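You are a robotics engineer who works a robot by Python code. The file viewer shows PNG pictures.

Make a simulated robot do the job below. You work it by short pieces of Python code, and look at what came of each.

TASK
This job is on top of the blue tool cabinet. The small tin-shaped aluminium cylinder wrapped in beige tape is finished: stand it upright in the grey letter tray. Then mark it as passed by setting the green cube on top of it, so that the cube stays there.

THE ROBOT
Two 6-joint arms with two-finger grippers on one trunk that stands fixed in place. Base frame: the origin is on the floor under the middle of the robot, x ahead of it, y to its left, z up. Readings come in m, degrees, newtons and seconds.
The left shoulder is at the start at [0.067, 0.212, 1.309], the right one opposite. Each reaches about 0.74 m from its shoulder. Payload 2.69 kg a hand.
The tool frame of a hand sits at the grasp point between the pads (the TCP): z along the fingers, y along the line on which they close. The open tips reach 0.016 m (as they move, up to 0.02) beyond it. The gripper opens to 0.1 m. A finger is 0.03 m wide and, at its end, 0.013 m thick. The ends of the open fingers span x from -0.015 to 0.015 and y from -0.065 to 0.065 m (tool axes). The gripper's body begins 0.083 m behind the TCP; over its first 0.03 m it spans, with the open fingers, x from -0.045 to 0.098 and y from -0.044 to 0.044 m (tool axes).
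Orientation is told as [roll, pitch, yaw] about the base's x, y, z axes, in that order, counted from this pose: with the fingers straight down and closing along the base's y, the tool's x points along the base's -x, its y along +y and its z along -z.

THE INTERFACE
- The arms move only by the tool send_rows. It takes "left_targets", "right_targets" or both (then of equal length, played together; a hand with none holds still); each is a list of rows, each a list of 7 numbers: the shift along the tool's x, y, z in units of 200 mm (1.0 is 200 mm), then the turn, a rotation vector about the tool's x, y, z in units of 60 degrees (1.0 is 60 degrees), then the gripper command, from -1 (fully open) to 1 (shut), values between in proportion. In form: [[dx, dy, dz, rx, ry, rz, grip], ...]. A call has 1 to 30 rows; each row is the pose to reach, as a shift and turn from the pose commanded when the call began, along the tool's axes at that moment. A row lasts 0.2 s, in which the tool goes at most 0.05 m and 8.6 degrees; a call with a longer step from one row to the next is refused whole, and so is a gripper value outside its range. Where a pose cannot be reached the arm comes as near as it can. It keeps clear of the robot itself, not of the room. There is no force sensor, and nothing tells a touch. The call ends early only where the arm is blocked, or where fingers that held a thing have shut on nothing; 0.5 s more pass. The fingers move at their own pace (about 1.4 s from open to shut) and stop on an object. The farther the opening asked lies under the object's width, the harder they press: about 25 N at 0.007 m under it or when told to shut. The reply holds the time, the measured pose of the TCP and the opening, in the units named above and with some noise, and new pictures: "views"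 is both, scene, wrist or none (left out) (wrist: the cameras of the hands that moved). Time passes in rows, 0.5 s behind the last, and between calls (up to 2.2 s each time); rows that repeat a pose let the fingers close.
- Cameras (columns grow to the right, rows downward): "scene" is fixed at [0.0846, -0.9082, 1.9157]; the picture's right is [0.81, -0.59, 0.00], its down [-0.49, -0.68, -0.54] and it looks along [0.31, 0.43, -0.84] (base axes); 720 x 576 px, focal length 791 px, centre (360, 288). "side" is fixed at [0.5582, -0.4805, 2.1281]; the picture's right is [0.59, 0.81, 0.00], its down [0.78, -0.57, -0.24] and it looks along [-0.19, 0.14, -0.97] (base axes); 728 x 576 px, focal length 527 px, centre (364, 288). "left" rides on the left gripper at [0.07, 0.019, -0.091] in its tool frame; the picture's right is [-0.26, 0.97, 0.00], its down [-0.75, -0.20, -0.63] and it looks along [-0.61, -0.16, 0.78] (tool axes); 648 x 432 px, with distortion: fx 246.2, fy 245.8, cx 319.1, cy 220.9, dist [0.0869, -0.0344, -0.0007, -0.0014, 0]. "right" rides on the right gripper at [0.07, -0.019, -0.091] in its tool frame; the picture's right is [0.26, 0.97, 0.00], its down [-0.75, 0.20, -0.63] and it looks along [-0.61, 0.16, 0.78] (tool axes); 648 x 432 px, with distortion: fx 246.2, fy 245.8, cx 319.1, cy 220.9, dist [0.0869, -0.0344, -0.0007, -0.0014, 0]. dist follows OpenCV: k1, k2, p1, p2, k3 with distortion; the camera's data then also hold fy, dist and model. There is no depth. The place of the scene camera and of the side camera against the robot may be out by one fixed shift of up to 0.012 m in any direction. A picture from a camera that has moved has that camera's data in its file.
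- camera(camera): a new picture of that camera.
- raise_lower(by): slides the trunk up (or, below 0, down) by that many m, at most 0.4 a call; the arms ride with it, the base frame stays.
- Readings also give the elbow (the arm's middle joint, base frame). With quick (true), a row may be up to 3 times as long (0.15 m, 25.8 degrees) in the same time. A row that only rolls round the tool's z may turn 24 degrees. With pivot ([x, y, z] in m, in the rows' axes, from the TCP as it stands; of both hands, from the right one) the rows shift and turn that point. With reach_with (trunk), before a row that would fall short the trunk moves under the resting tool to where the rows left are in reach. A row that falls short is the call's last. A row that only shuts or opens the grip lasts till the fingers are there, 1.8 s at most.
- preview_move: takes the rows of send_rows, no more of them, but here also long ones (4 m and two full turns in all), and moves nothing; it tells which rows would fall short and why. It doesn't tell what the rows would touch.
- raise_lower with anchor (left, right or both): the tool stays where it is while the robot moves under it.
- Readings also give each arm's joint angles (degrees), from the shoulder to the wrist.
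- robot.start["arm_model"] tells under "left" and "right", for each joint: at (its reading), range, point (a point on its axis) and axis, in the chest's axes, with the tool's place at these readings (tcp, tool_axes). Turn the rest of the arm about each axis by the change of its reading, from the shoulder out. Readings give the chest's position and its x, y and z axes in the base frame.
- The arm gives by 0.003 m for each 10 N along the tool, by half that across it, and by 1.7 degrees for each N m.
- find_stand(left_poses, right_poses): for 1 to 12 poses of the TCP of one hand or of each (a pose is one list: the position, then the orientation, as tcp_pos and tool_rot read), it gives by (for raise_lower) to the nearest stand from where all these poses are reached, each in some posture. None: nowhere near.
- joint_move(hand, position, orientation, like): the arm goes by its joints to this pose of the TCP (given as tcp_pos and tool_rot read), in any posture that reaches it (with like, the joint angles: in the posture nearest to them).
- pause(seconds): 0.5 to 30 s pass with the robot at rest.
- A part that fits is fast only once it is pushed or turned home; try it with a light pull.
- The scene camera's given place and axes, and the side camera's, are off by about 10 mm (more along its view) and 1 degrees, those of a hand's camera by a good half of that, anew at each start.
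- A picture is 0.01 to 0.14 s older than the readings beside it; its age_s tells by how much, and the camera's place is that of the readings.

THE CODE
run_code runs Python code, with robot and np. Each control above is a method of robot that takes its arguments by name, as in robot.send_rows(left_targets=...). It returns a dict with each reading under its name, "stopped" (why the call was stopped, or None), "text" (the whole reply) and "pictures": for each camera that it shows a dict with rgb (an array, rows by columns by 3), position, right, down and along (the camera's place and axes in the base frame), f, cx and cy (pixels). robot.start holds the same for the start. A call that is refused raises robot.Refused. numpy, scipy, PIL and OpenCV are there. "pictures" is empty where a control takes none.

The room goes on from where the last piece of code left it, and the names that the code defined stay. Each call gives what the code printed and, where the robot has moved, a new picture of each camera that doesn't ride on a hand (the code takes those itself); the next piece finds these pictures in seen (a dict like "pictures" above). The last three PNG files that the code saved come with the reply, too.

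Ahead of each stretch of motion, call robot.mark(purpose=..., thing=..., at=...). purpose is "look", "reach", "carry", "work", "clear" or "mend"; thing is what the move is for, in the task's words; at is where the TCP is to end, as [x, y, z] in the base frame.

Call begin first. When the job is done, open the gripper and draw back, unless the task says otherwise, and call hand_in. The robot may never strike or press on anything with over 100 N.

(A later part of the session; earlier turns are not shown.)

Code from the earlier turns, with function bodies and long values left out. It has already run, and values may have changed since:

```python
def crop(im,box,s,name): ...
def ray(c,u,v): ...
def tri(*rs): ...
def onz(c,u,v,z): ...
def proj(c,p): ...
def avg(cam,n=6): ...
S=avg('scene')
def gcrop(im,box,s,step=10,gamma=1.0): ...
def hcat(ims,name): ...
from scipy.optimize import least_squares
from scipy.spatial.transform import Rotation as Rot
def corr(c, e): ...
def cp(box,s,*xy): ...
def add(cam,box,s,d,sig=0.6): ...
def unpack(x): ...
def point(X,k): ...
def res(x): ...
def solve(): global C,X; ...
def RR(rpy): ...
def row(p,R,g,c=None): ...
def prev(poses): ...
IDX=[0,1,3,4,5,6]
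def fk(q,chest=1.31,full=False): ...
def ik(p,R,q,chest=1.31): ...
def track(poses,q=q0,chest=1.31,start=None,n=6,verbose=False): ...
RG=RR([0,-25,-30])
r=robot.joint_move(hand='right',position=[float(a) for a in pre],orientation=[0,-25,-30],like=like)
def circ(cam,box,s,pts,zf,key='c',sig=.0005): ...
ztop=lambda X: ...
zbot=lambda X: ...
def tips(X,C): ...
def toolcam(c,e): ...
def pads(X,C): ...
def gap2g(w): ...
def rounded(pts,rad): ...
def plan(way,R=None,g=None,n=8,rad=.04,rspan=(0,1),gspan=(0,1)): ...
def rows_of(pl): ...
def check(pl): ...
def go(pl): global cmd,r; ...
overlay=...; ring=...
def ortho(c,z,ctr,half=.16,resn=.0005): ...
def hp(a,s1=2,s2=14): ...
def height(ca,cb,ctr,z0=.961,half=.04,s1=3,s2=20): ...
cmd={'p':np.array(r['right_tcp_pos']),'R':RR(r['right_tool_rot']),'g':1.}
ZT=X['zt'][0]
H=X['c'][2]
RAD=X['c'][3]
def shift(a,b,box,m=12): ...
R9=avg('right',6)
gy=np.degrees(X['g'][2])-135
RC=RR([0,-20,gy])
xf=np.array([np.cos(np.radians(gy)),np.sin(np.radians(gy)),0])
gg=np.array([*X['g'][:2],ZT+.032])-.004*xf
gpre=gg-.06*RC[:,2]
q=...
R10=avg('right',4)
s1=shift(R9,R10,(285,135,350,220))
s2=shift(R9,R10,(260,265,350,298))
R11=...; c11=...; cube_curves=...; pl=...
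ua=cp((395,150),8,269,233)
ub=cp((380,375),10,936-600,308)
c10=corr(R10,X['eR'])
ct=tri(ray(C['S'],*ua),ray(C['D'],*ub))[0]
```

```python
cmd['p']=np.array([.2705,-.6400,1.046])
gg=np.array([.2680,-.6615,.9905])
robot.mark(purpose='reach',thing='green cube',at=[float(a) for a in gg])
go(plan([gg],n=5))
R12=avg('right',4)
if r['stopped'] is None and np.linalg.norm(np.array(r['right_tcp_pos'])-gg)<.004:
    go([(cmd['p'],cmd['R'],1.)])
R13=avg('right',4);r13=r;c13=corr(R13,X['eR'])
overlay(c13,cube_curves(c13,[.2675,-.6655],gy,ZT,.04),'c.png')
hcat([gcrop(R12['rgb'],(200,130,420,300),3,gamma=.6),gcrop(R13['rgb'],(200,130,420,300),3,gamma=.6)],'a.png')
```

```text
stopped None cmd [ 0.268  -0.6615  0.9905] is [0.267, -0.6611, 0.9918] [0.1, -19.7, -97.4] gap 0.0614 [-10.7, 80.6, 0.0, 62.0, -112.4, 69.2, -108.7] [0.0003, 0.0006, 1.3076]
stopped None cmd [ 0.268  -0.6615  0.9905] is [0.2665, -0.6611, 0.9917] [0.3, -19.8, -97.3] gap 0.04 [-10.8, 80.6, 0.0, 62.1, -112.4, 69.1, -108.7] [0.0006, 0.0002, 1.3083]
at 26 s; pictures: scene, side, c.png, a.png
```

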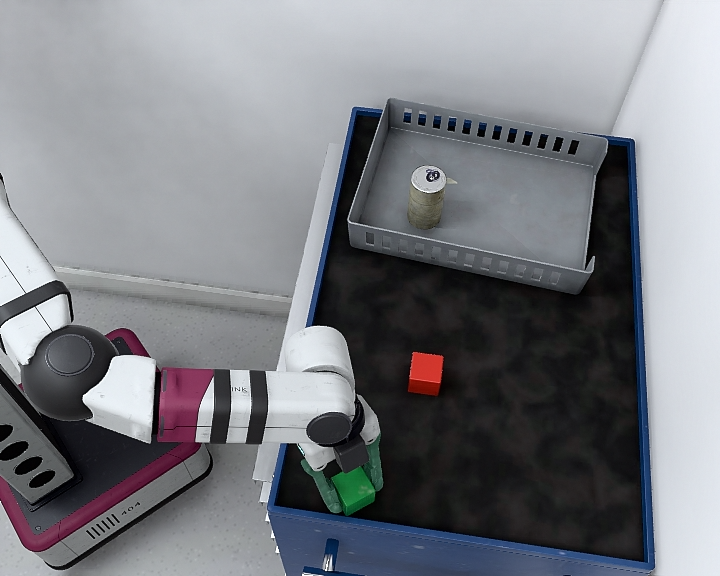

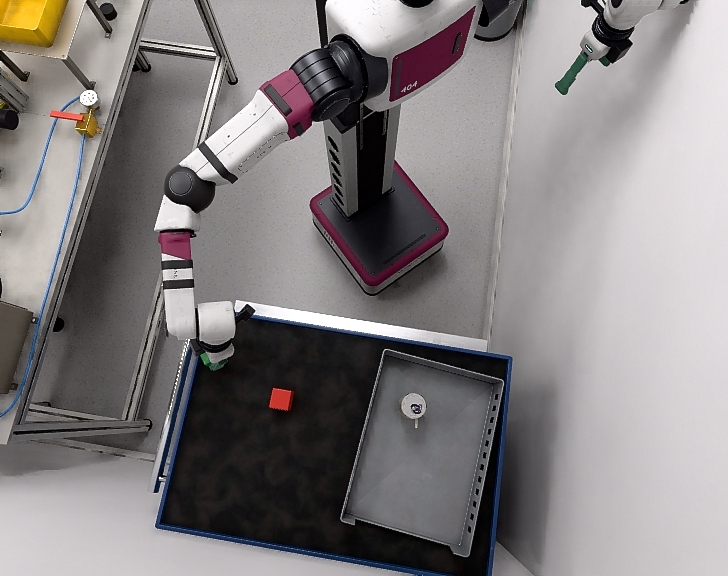

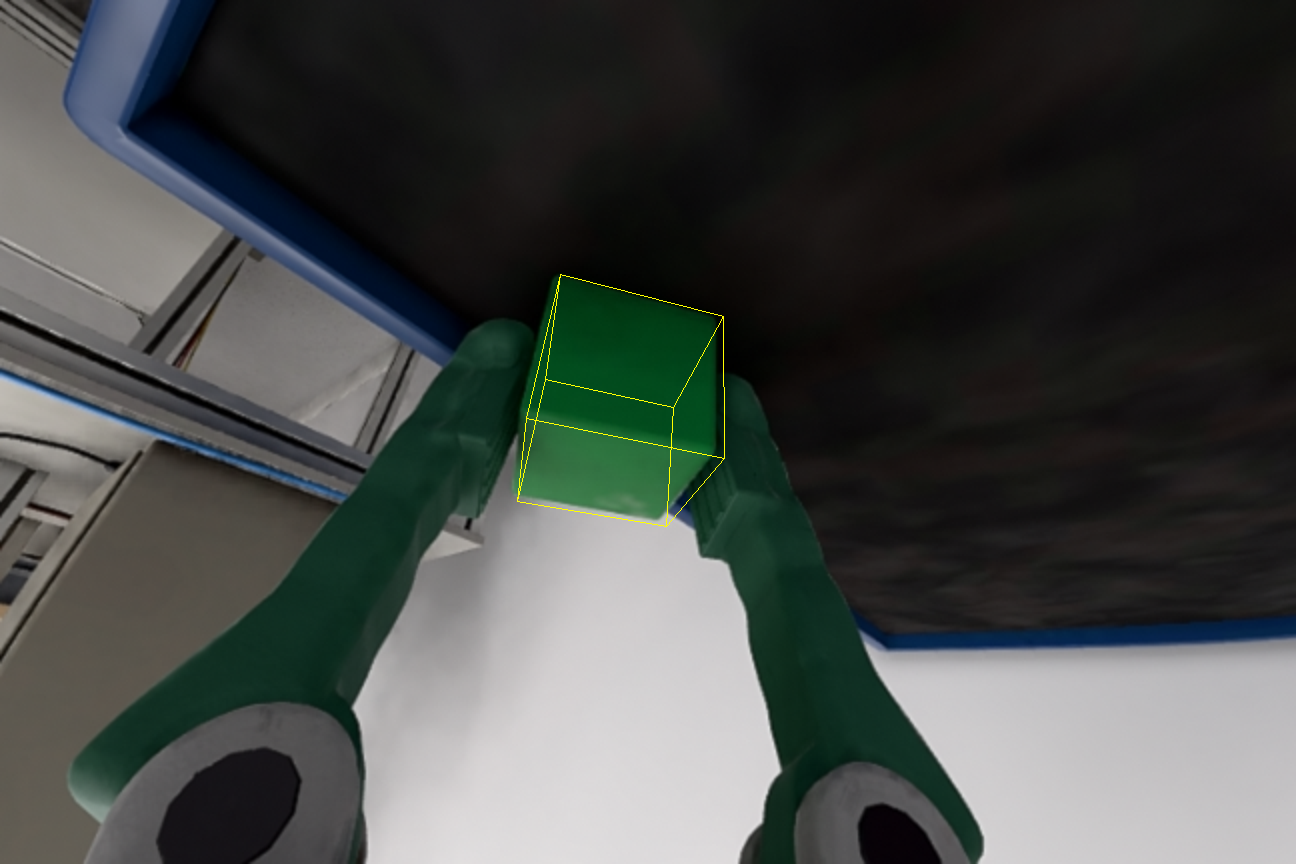

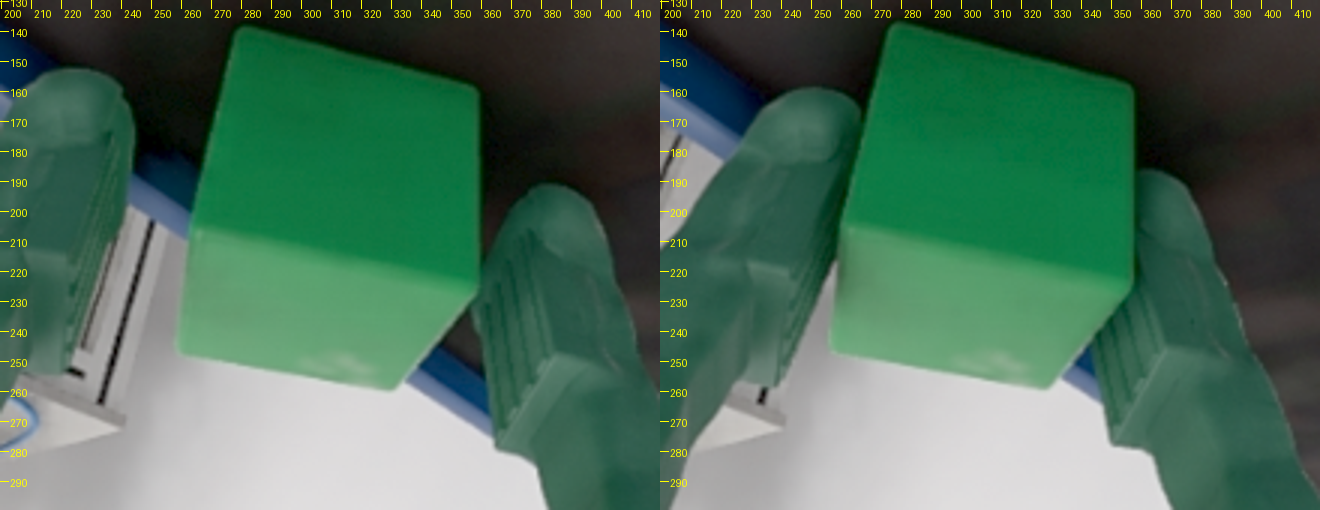

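```python
cmd['p']=np.array([.2672,-.6612,.9911])
py=-32.;RP=RR([0,-20,py]);xp=np.array([np.cos(np.radians(py)),np.sin(np.radians(py)),0])
put=np.array([ct[0],ct[1],1.0525+.0335])-.0055*xp
pl=plan([cmd['p']-.065*RC[:,2],[.50,-.465,1.128],[*put[:2],1.135],put+[0,0,.015]],R=RP,n=21,rad=[.04,.05,.028],rspan=(.12,.78))
t=check(pl)
q=np.array(r['right_joint angles'])[IDX]
for x in pl:
    q,e=ik(x[0],x[1],q,1.3074);print(x[0],q.round(0),'%.4f'%e)
if 'every row' in t:
    robot.mark(purpose='carry',thing='green cube',at=[float(a) for a in put])
    go(pl)
    R14=avg('right',4);c14=corr(R14,X['eR']);r14=r
    print(shift(R13,R14,(275,190,335,252)))
    overlay(c14,[ring(c14,ct,RAD),ring(c14,ct-[0,0,H],RAD)],'c.png')
    S14=avg('scene');D14=avg('side')
    hcat([gcrop(S14['rgb'],(395,120,470,240),7),gcrop(D14['rgb'],(380,370,450,445),10)],'a.png')
    hcat([gcrop(R14['rgb'],(230,50,400,275),5,gamma=.6)],'b.png')
```

```text
max step 0.03795076678251815 6.031423288578409
every row is in reach
[ 0.2673 -0.6602  0.9938] [ -11.   81.   62. -113.   70. -108.] 0.0000
[ 0.2677 -0.6574  1.0017] [ -12.   82.   64. -111.   70. -107.] 0.0000
[ 0.2683 -0.6527  1.0147] [ -14.   86.   67. -108.   69. -106.] 0.0000
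[ 0.271  -0.6452  1.0319] [ -18.   90.   70. -103.   67. -107.] 0.0000
[ 0.2806 -0.6331  1.0496] [ -21.   95.   74.  -99.   65. -107.] 0.0000
[ 0.2994 -0.6169  1.0618] [ -18.   95.   77. -100.   67. -108.] 0.0000
[ 0.3235 -0.5986  1.0698] [ -10.   92.   79. -105.   73. -111.] 0.0000
[ 0.3499 -0.5786  1.0785] [  -2.   88.   81. -110.   79. -114.] 0.0000
[ 0.3779 -0.5575  1.0877] [   7.   83.   82. -115.   86. -118.] 0.0000
[ 0.4068 -0.5356  1.0973] [  15.   78.   83. -120.   92. -124.] 0.0000
[ 0.4361 -0.5134  1.1069] [  23.   73.   82. -125.   97. -130.] 0.0000
[ 0.465  -0.4915  1.1164] [  30.   67.   80. -130.  101. -135.] 0.0000
[ 0.4931 -0.4698  1.124 ] [  36.   62.   78. -135.  103. -141.] 0.0000
[ 0.5196 -0.4488  1.1288] [  41.   57.   75. -139.  104. -147.] 0.0000
[ 0.5439 -0.4291  1.1311] [  46.   53.   71. -144.  104. -151.] 0.0000
[ 0.5654 -0.4115  1.1326] [  50.   49.   67. -147.  104. -155.] 0.0000
[ 0.5837 -0.3965  1.1334] [  53.   46.   63. -151.  103. -156.] 0.0000
[ 0.5964 -0.3861  1.1252] [  55.   43.   59. -154.  101. -157.] 0.0000
[ 0.5999 -0.3832  1.1123] [  54.   42.   58. -154.   99. -157.] 0.0000
[ 0.6002 -0.383   1.1038] [  53.   41.   58. -155.   98. -157.] 0.0000
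[ 0.6002 -0.383   1.101 ] [  53.   41.   58. -155.   97. -157.] 0.0000
stopped None cmd [ 0.6002 -0.383   1.101 ] is [0.6013, -0.3828, 1.1036] [0.4, -20.1, -32.0] gap 0.04 [53.3, 41.5, 0.0, 57.6, -154.4, 97.3, -156.5] [0.0009, 0.0002, 1.3083]
[-0.2127 -1.0246  0.7267]
at 31 s; pictures: scene, side, c.png, a.png, b.png
```

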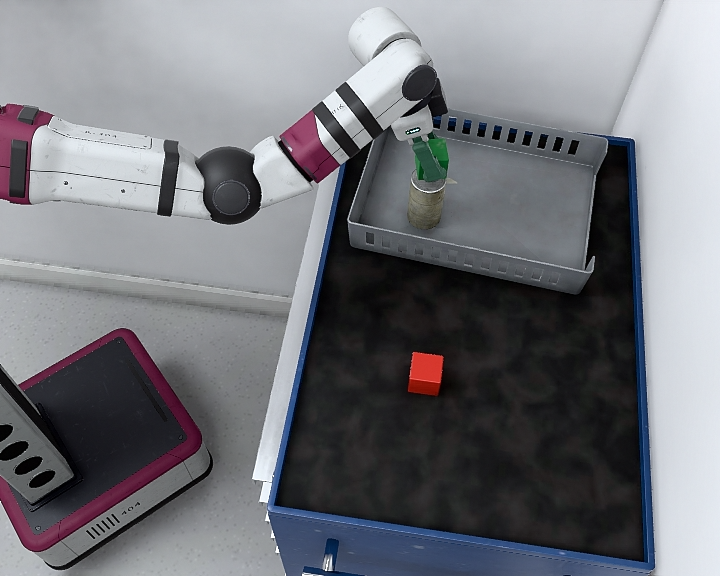

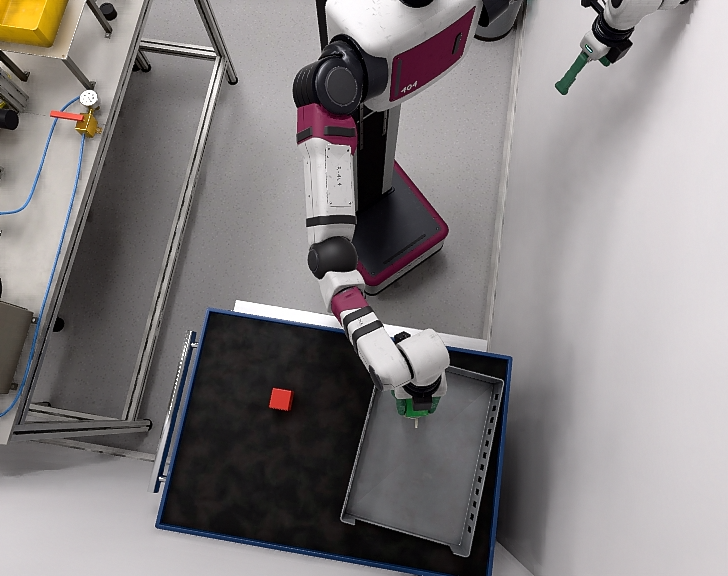

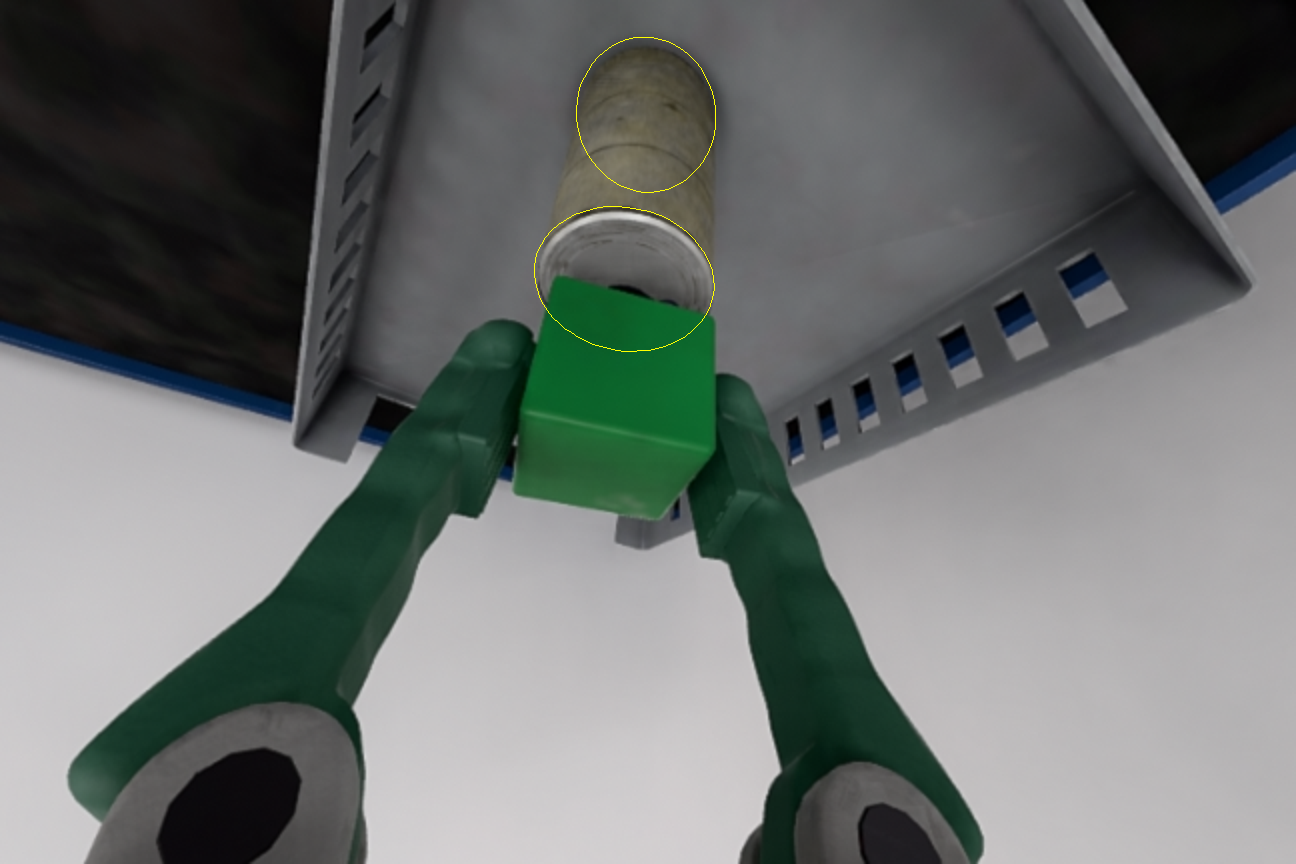

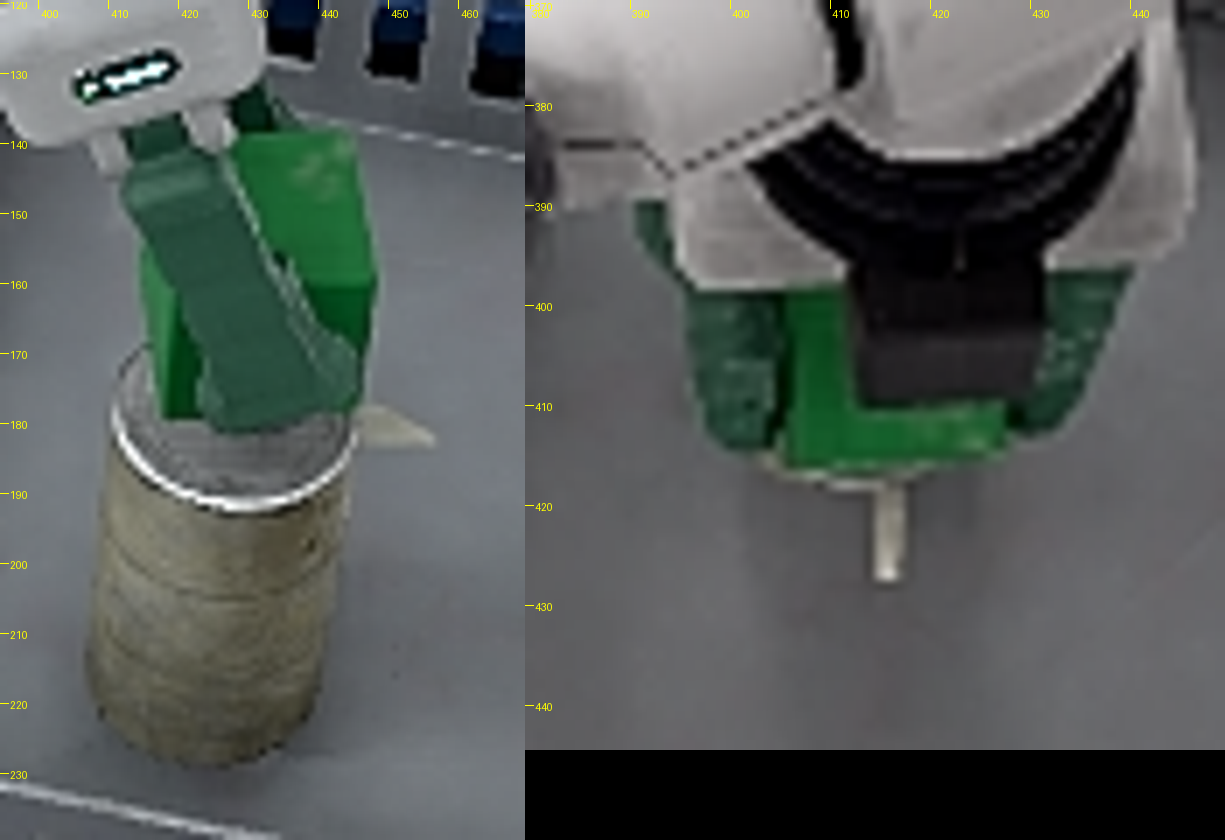

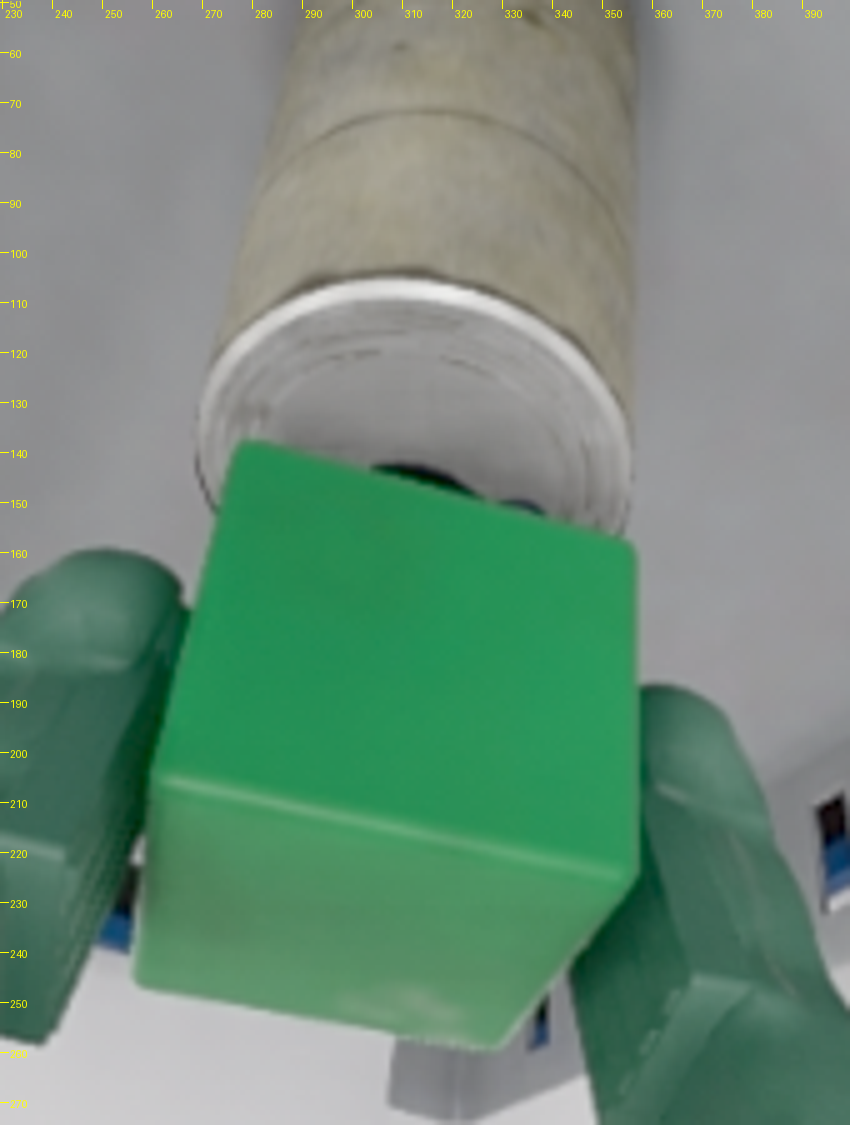

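```python
yp=np.array([-xp[1],xp[0],0]);Z=np.array([0,0,1.])
def cc(b,i,j,k,s=.04): return b+i*s/2*xp+j*s/2*yp+k*s*Z
ob=[((-1,-1,0),(238,433)),((-1,1,0),(638,539)),((-1,-1,1),(150,775)),((-1,1,1),(641,878)),((1,-1,1),(132,985)),((1,1,1),(503,1055))]
fh=least_squares(lambda b:np.concatenate([proj(c14,cc(b,*k))[0]-cp((230,50),5,*v) for k,v in ob]),ct+[0,0,.02]);print('cube by hand cam',fh.x,fh.fun.round(1))
pts=[(197,440),(215,360),(300,293),(400,275),(500,295),(590,360),(633,460),(215,505)]
fc=least_squares(lambda c:[(np.linalg.norm(onz(c14,*cp((230,50),5,*p),c[2]-.001)[:2]-c[:2])-.0252)*1000 for p in pts],ct);print('cyl by hand cam',fc.x,fc.fun.round(1))
of=[('S',(1,1,1),cp((395,120),7,357,131)),('S',(1,-1,1),cp((395,120),7,379,281)),('S',(-1,-1,0),cp((395,120),7,161,419)),('D',(1,-1,1),cp((380,370),10,787-525,470)),('D',(1,1,1),cp((380,370),10,1007-525,456))]
ff=least_squares(lambda b:np.concatenate([proj(C[c],cc(b,*k))[0]-v for c,k,v in of]),ct+[0,0,.02]);print('cube by fixed',ff.x,ff.fun.round(1),'cyl',ct)
for d in (fh.x-fc.x,ff.x-ct): print('fwd %.4f left %.4f up %.4f'%(d@xp,d@yp,d[2]))
```

```text
cube by hand cam [ 0.6076 -0.3862  1.0692] [-0.2 -0.7  0.2 -1.1  0.5  1.5 -0.7  0.5  0.5  0.4 -0.2 -1.1]
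cyl by hand cam [ 0.6055 -0.3857  1.0505] [-0.1  0.2 -0.1 -0.   0.1 -0.   0.  -0. ]
cube by fixed [ 0.6045 -0.387   1.0725] [-0.5 -0.9  0.5 -0.2 -0.1  1.2  0.3  0.1 -0.2 -0.1] cyl [ 0.6048 -0.3859  1.05  ]
fwd 0.0021 left 0.0007 up 0.0187
fwd 0.0003 left -0.0011 up 0.0225
at 31 s; pictures: none, as the robot has not moved
```

```python
cmd['p']=np.array([.6010,-.3828,1.1028])
put=cmd['p']-.0025*xp-[0,0,.0177]
robot.mark(purpose='carry',thing='green cube',at=[float(a) for a in put])
go(plan([put+[0,0,.007],put],n=4,rad=.004))
R15=avg('right',4);c15=corr(R15,X['eR'])
print('cube in grip',shift(R14,R15,(275,190,335,252)),'cyl',shift(R14,R15,(290,95,340,120),m=30))
hcat([gcrop(R15['rgb'],(230,50,400,275),5,gamma=.6)],'b.png')
S15=avg('scene');D15=avg('side')
print('cyl in scene',shift(S14,S15,(402,195,446,232)))
hcat([gcrop(S15['rgb'],(395,120,470,240),7),gcrop(D15['rgb'],(380,370,450,445),10)],'a.png')
```

```text
stopped None cmd [ 0.5989 -0.3815  1.0851] is [0.601, -0.3799, 1.0867] [0.4, -20.2, -32.0] gap 0.04 [51.5, 40.4, 0.0, 57.6, -154.9, 95.2, -156.2] [0.0001, 0.0006, 1.3084]
cube in grip [-3.5627 -1.1117  0.6235] cyl [-7.6145 25.5193  0.8238]
cyl in scene [-0.0109  0.0193  0.9784]
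at 32 s; pictures: scene, side, b.png, a.png
```

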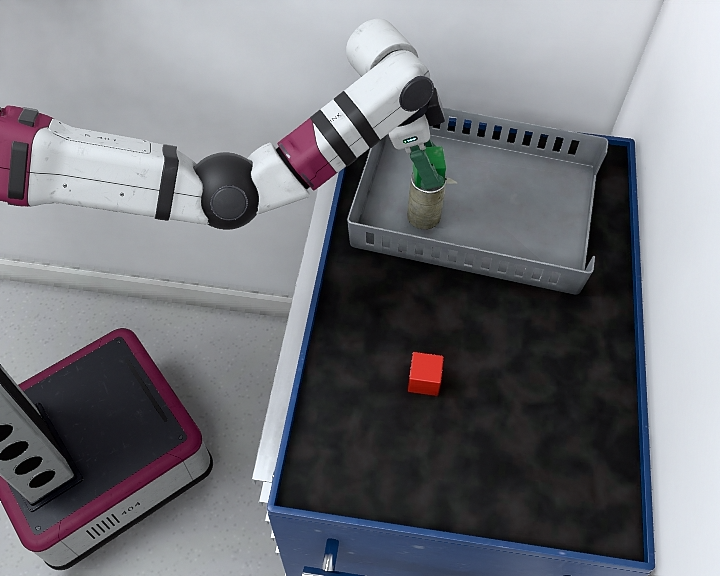

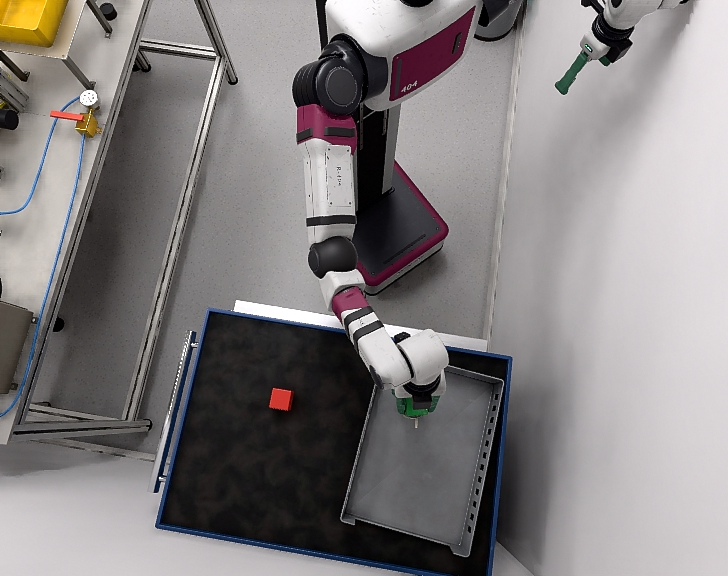

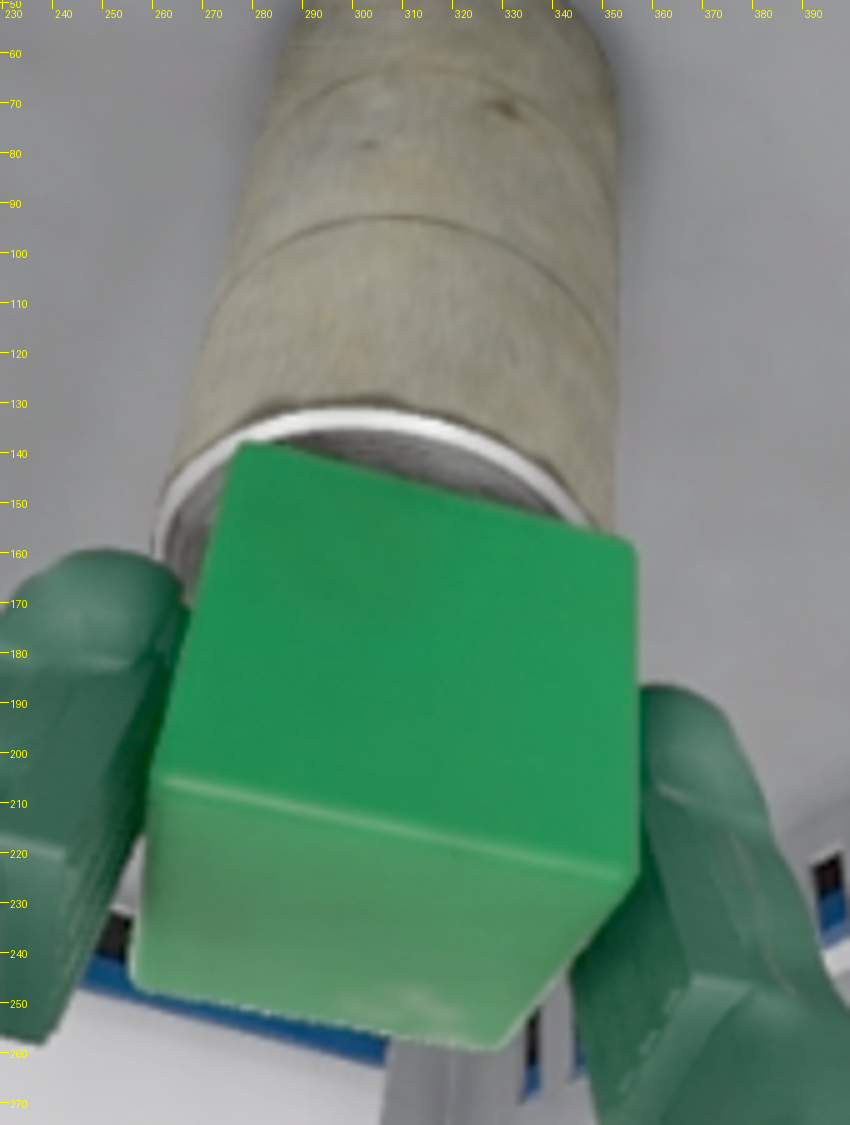

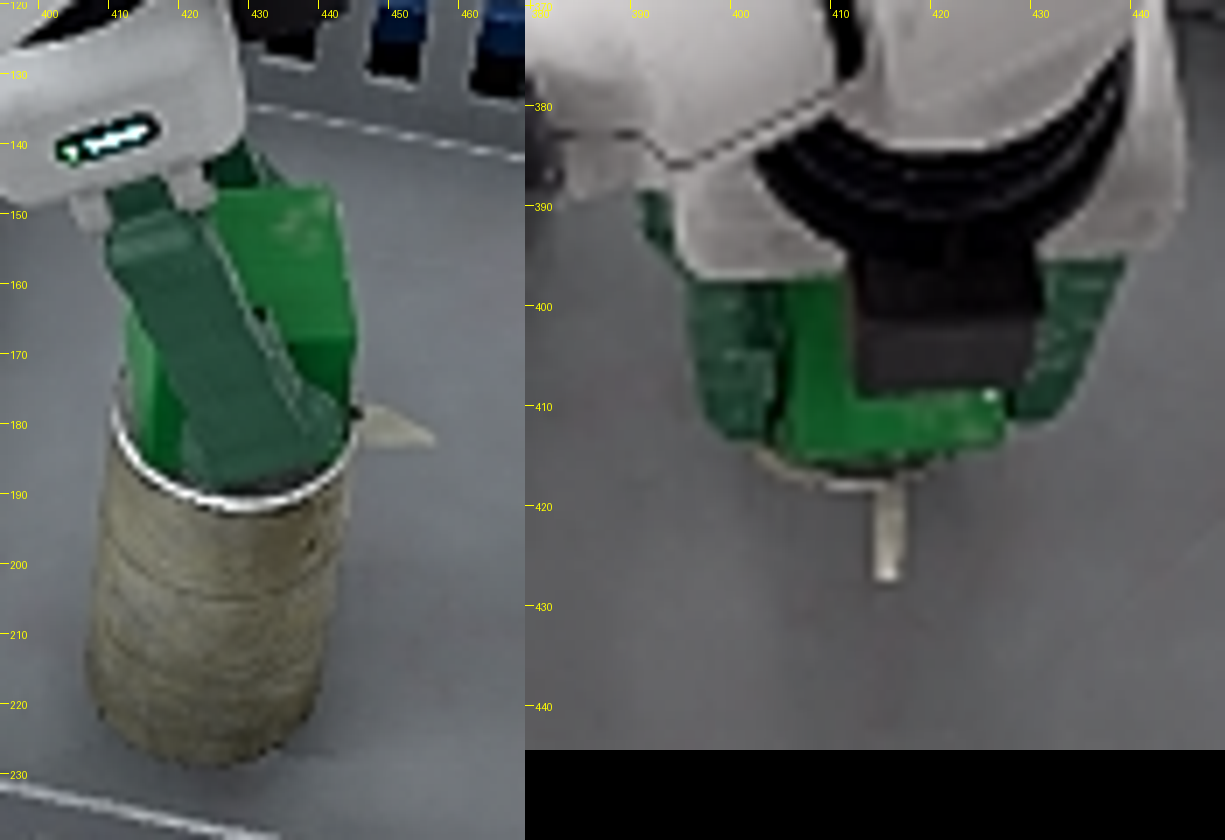

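```python
fh=least_squares(lambda b:np.concatenate([proj(c15,cc(b,*k))[0]-cp((230,50),5,*v) for k,v in ob]),ct+[0,0,.02]);print('cube by hand cam',fh.x,fh.fun.round(1))
pts=[(153,545),(165,495),(215,443),(280,415),(355,406),(450,418),(530,457),(590,515)]
fc=least_squares(lambda c:[(np.linalg.norm(onz(c15,*cp((230,50),5,*p),c[2]-.001)[:2]-c[:2])-.0252)*1000/.15 for p in pts]+[(c[2]-1.0503)/.001],ct);print('cyl by hand cam',fc.x,fc.fun.round(1))
of=[('S',(1,1,1),cp((395,120),7,336,186)),('S',(1,-1,1),cp((395,120),7,358,336)),('S',(-1,-1,0),cp((395,120),7,143,473)),('D',(1,-1,1),cp((380,370),10,787-525,459)),('D',(1,1,1),cp((380,370),10,1005-525,444))]
ff=least_squares(lambda b:np.concatenate([proj(C[c],cc(b,*k))[0]-v for c,k,v in of]),ct+[0,0,.02]);print('cube by fixed',ff.x,ff.fun.round(1),'cyl',ct)
for d in (fh.x-fc.x,ff.x-ct): print('fwd %.4f left %.4f up %.4f'%(d@xp,d@yp,d[2]))
```

```text
cube by hand cam [ 0.6043 -0.3835  1.0523] [-0.3 -0.6  0.1 -1.2  0.4  1.6 -0.6  0.4  0.6  0.4 -0.1 -1.1]
cyl by hand cam [ 0.6027 -0.3849  1.0512] [ 0.2  0.7 -0.3 -0.6 -0.7  1.1 -0.   0.1  0.9]
cube by fixed [ 0.6037 -0.3844  1.0546] [-0.4 -0.7  0.5 -0.2 -0.   0.9  0.4 -0.  -0.3 -0.1] cyl [ 0.6048 -0.3859  1.05  ]
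fwd 0.0006 left 0.0021 up 0.0010
fwd -0.0018 left 0.0007 up 0.0046
at 32 s; pictures: none, as the robot has not moved
```

```python
back=cmd['p']-.09*RP[:,2]-.06*xp+[0,0,.01]
robot.mark(purpose='clear',thing='green cube',at=[float(a) for a in back])
go([(cmd['p'],cmd['R'],gap2g(.066))])
R16=avg('right',4)
hcat([gcrop(R16['rgb'],(200,50,420,285),5,gamma=.6)],'b.png')
S16=avg('scene');D16=avg('side')
hcat([gcrop(S16['rgb'],(395,120,470,240),7),gcrop(D16['rgb'],(380,370,450,445),10)],'a.png')
pl=plan([cmd['p']-.07*RP[:,2],back],g=-1.,n=7,rad=.03,gspan=(.1,.8));check(pl)
```

```text
stopped None cmd [ 0.5989 -0.3815  1.0851] is [0.5998, -0.3798, 1.0848] [0.4, -20.3, -32.2] gap 0.0656 [51.4, 40.4, 0.0, 57.8, -154.9, 95.2, -156.1] [0.0006, 0.0004, 1.3083]
max step 0.030744730985481163 2.783623947345194e-15
right hand would fall short: row 5, 6, 7 (row 5: joint 5 at its end (1 is at the shoulder); short by 0.012 m and 0.0 degrees; no clear posture reaches the last pose from here; it does with the tool turned by [12.0, -7.0, 5.0] degrees about the base axes; with reach_with the robot looks for a place from which the rows are in reach)
at 33 s; pictures: scene, side, b.png, a.png
```

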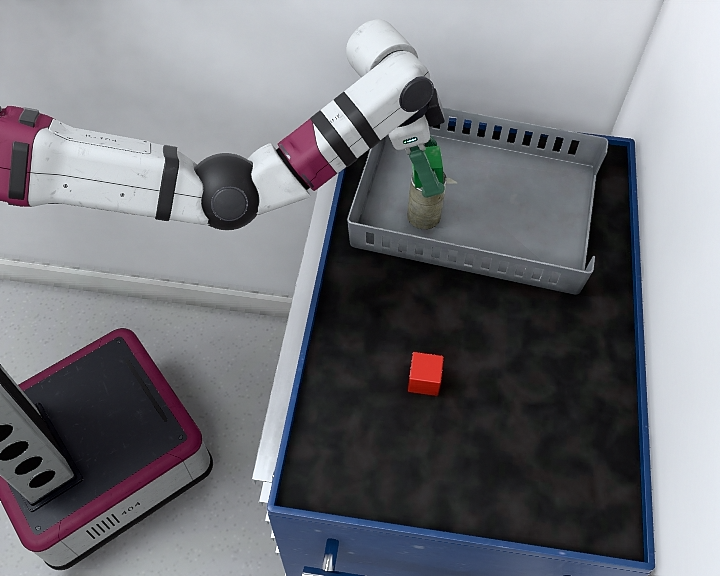

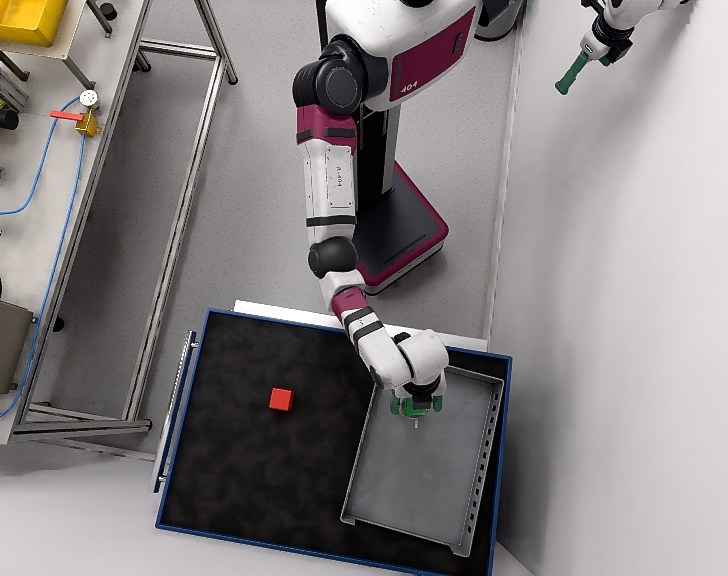

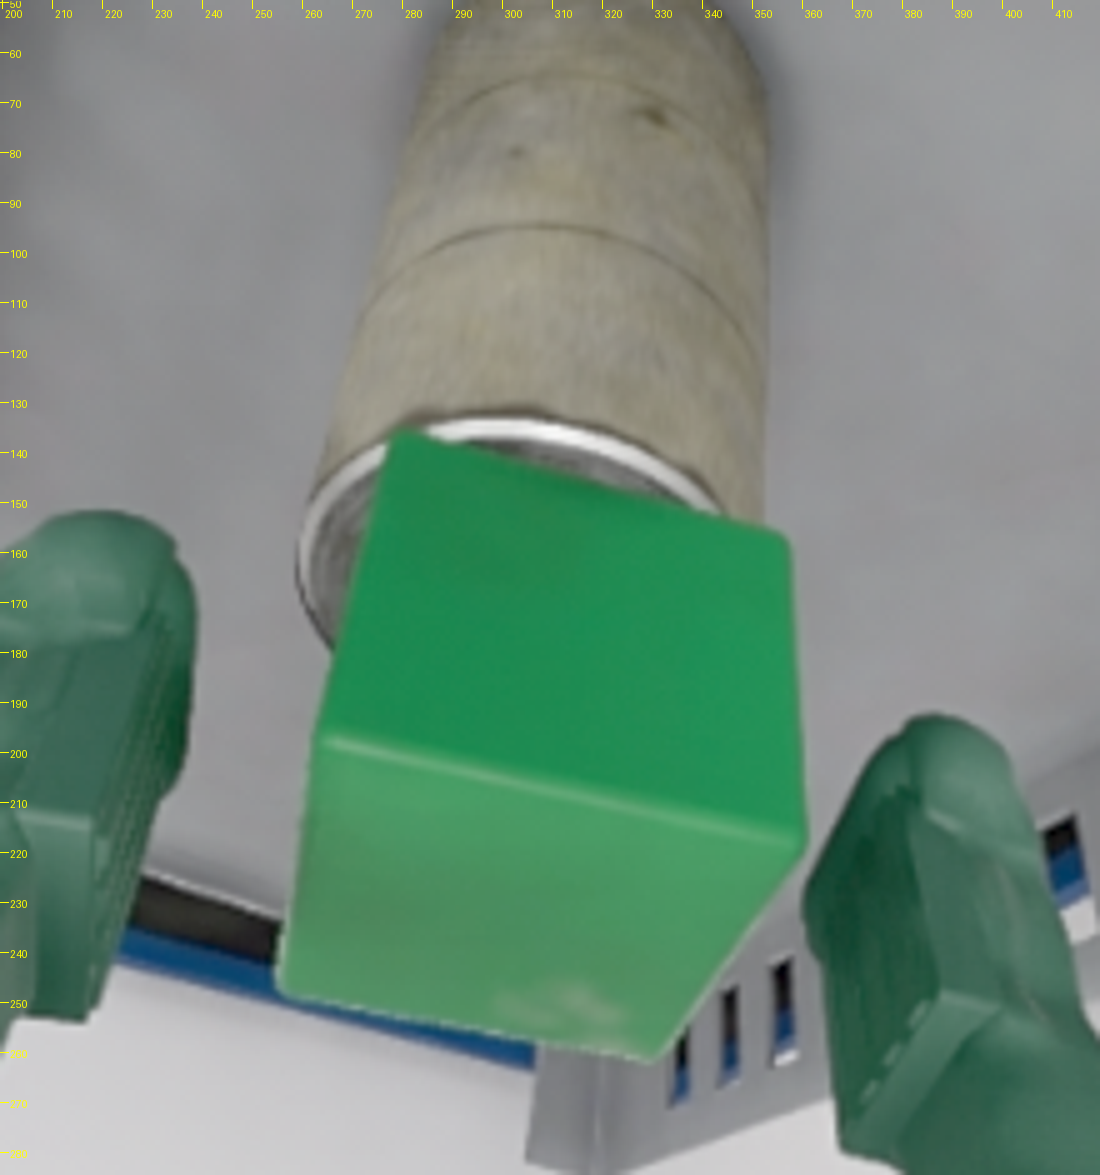

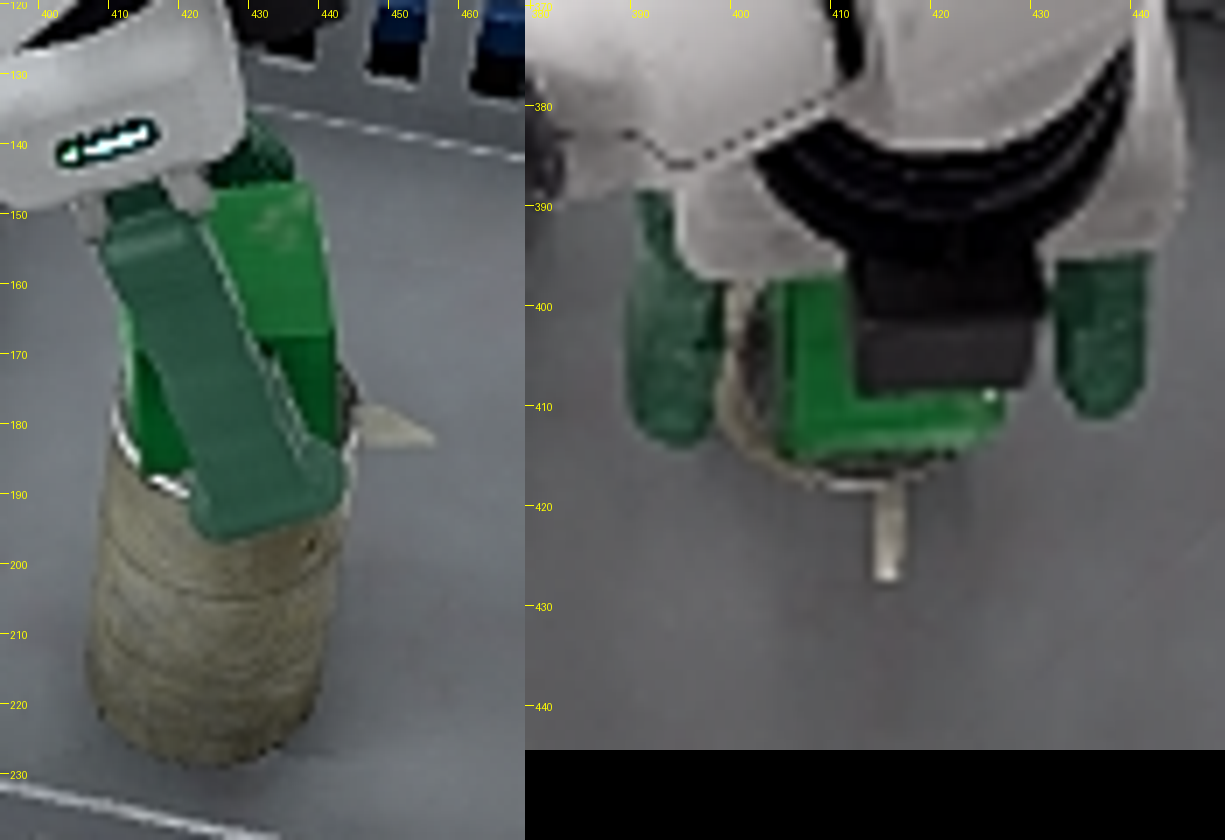

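```python
back=np.array([.47,-.39,1.15])
pl=plan([cmd['p']-.065*RP[:,2],back],R=RR([0,-28,-30]),g=-1.,n=8,rad=.025,gspan=(.1,.8),rspan=(.3,1));t=check(pl)
if 'every row' in t:
    robot.mark(purpose='clear',thing='green cube',at=[float(a) for a in back])
    go(pl)
    R17=avg('right',4);S17=avg('scene');D17=avg('side')
    print('cube shift since release',shift(S16,S17,(428,149,444,166),m=5),shift(D16,D17,(403,410,430,419),m=5))
    overlay(R17,[],'c.png')
    hcat([gcrop(S17['rgb'],(395,120,470,240),7),gcrop(D17['rgb'],(380,370,450,445),10)],'a.png')
```

```text
max step 0.032616255562824874 1.86147480099077
every row is in reach
stopped None cmd [ 0.47 -0.39  1.15] is [0.4693, -0.3896, 1.1506] [0.0, -28.0, -29.9] gap 0.1001 [31.2, 63.4, 0.0, 103.8, -129.5, 106.3, -134.9] [0.0008, 0.0002, 1.3083]
cube shift since release [ 0.7565 -0.1436  0.6764] [0.742  0.0277 0.6841]
at 35 s; pictures: scene, side, c.png, a.png
```

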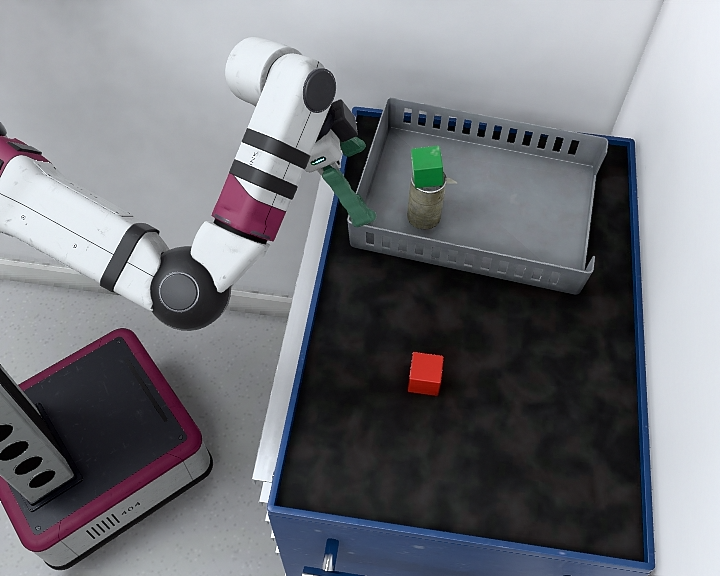

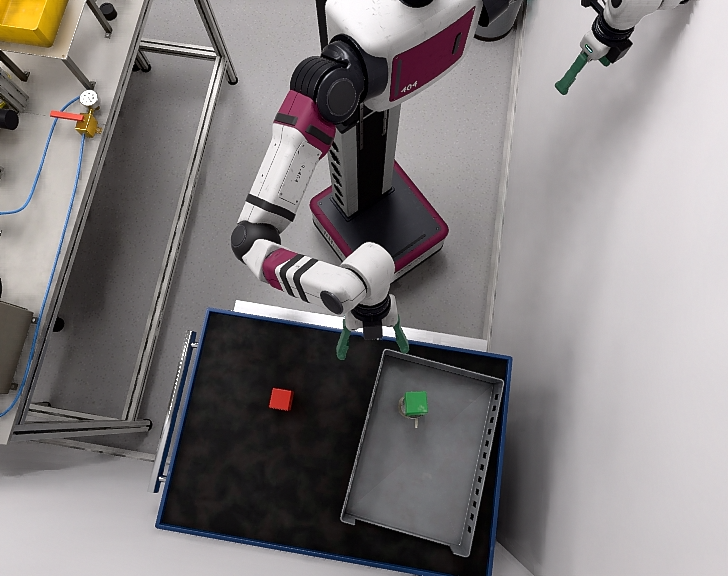

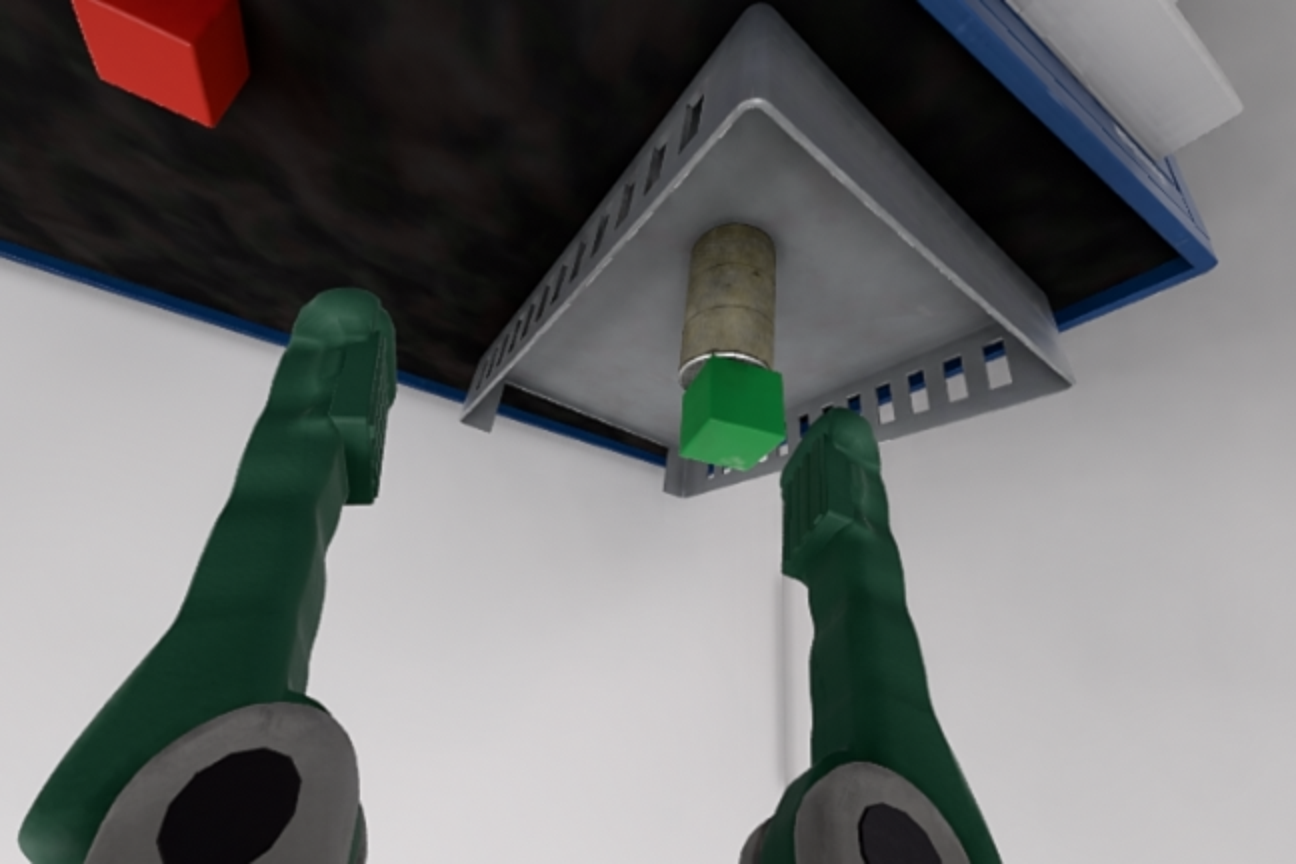

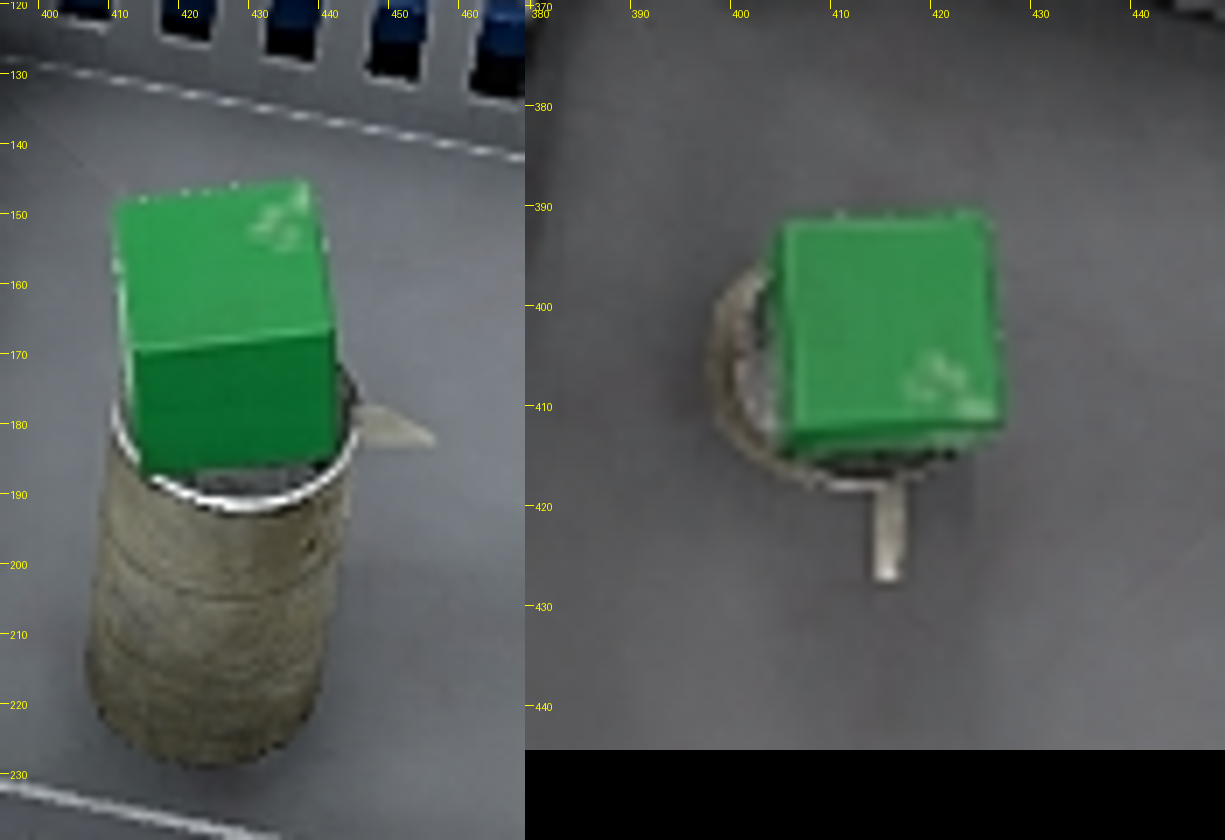

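```python
robot.pause(seconds=3)
S18=avg('scene');D18=avg('side')
print('cube creep px',shift(S17,S18,(408,143,446,190),m=5),shift(D17,D18,(400,387,430,419),m=5))
print('red',shift(S,S18,(403,347,448,400),m=5),'tray',shift(S,S18,(470,115,590,160),m=5),shift(S,S18,(450,240,595,295),m=5))
ob2=[('S',(-1,1,1),cp((395,120),7,110,202)),('S',(1,1,1),cp((395,120),7,311,178)),('S',(1,-1,1),cp((395,120),7,336,331)),('S',(-1,-1,1),cp((395,120),7,129,353)),('S',(-1,-1,0),cp((395,120),7,141,478)),('S',(1,-1,0),cp((395,120),7,340,455)),
('D',(-1,-1,1),cp((380,370),10,782-525,218)),('D',(-1,1,1),cp((380,370),10,990-525,209)),('D',(1,1,1),cp((380,370),10,1004-525,421)),('D',(1,-1,1),cp((380,370),10,793-525,433))]
f=least_squares(lambda x:np.concatenate([proj(C[c],x[:3]+Rot.from_rotvec(x[3:]).apply(cc(-.02*Z,*k)))[0]-v for c,k,v in ob2]),np.r_[ct+.022*Z,0,0,0])
print('cube centre - cylinder top',f.x[:3]-ct,'tilt',np.degrees(np.linalg.norm(f.x[3:5])))
```

```text
cube creep px [-0.0082 -0.0235  0.9996] [-0.0108  0.0053  0.9988]
red [0.001  0.0259 0.9932] tray [ 0.0038 -0.0081  0.9998] [-0.0158  0.0203  0.9975]
cube centre - cylinder top [-0.0016  0.0044  0.023 ] tilt 7.257612580693397
at 38 s; pictures: scene, side
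```

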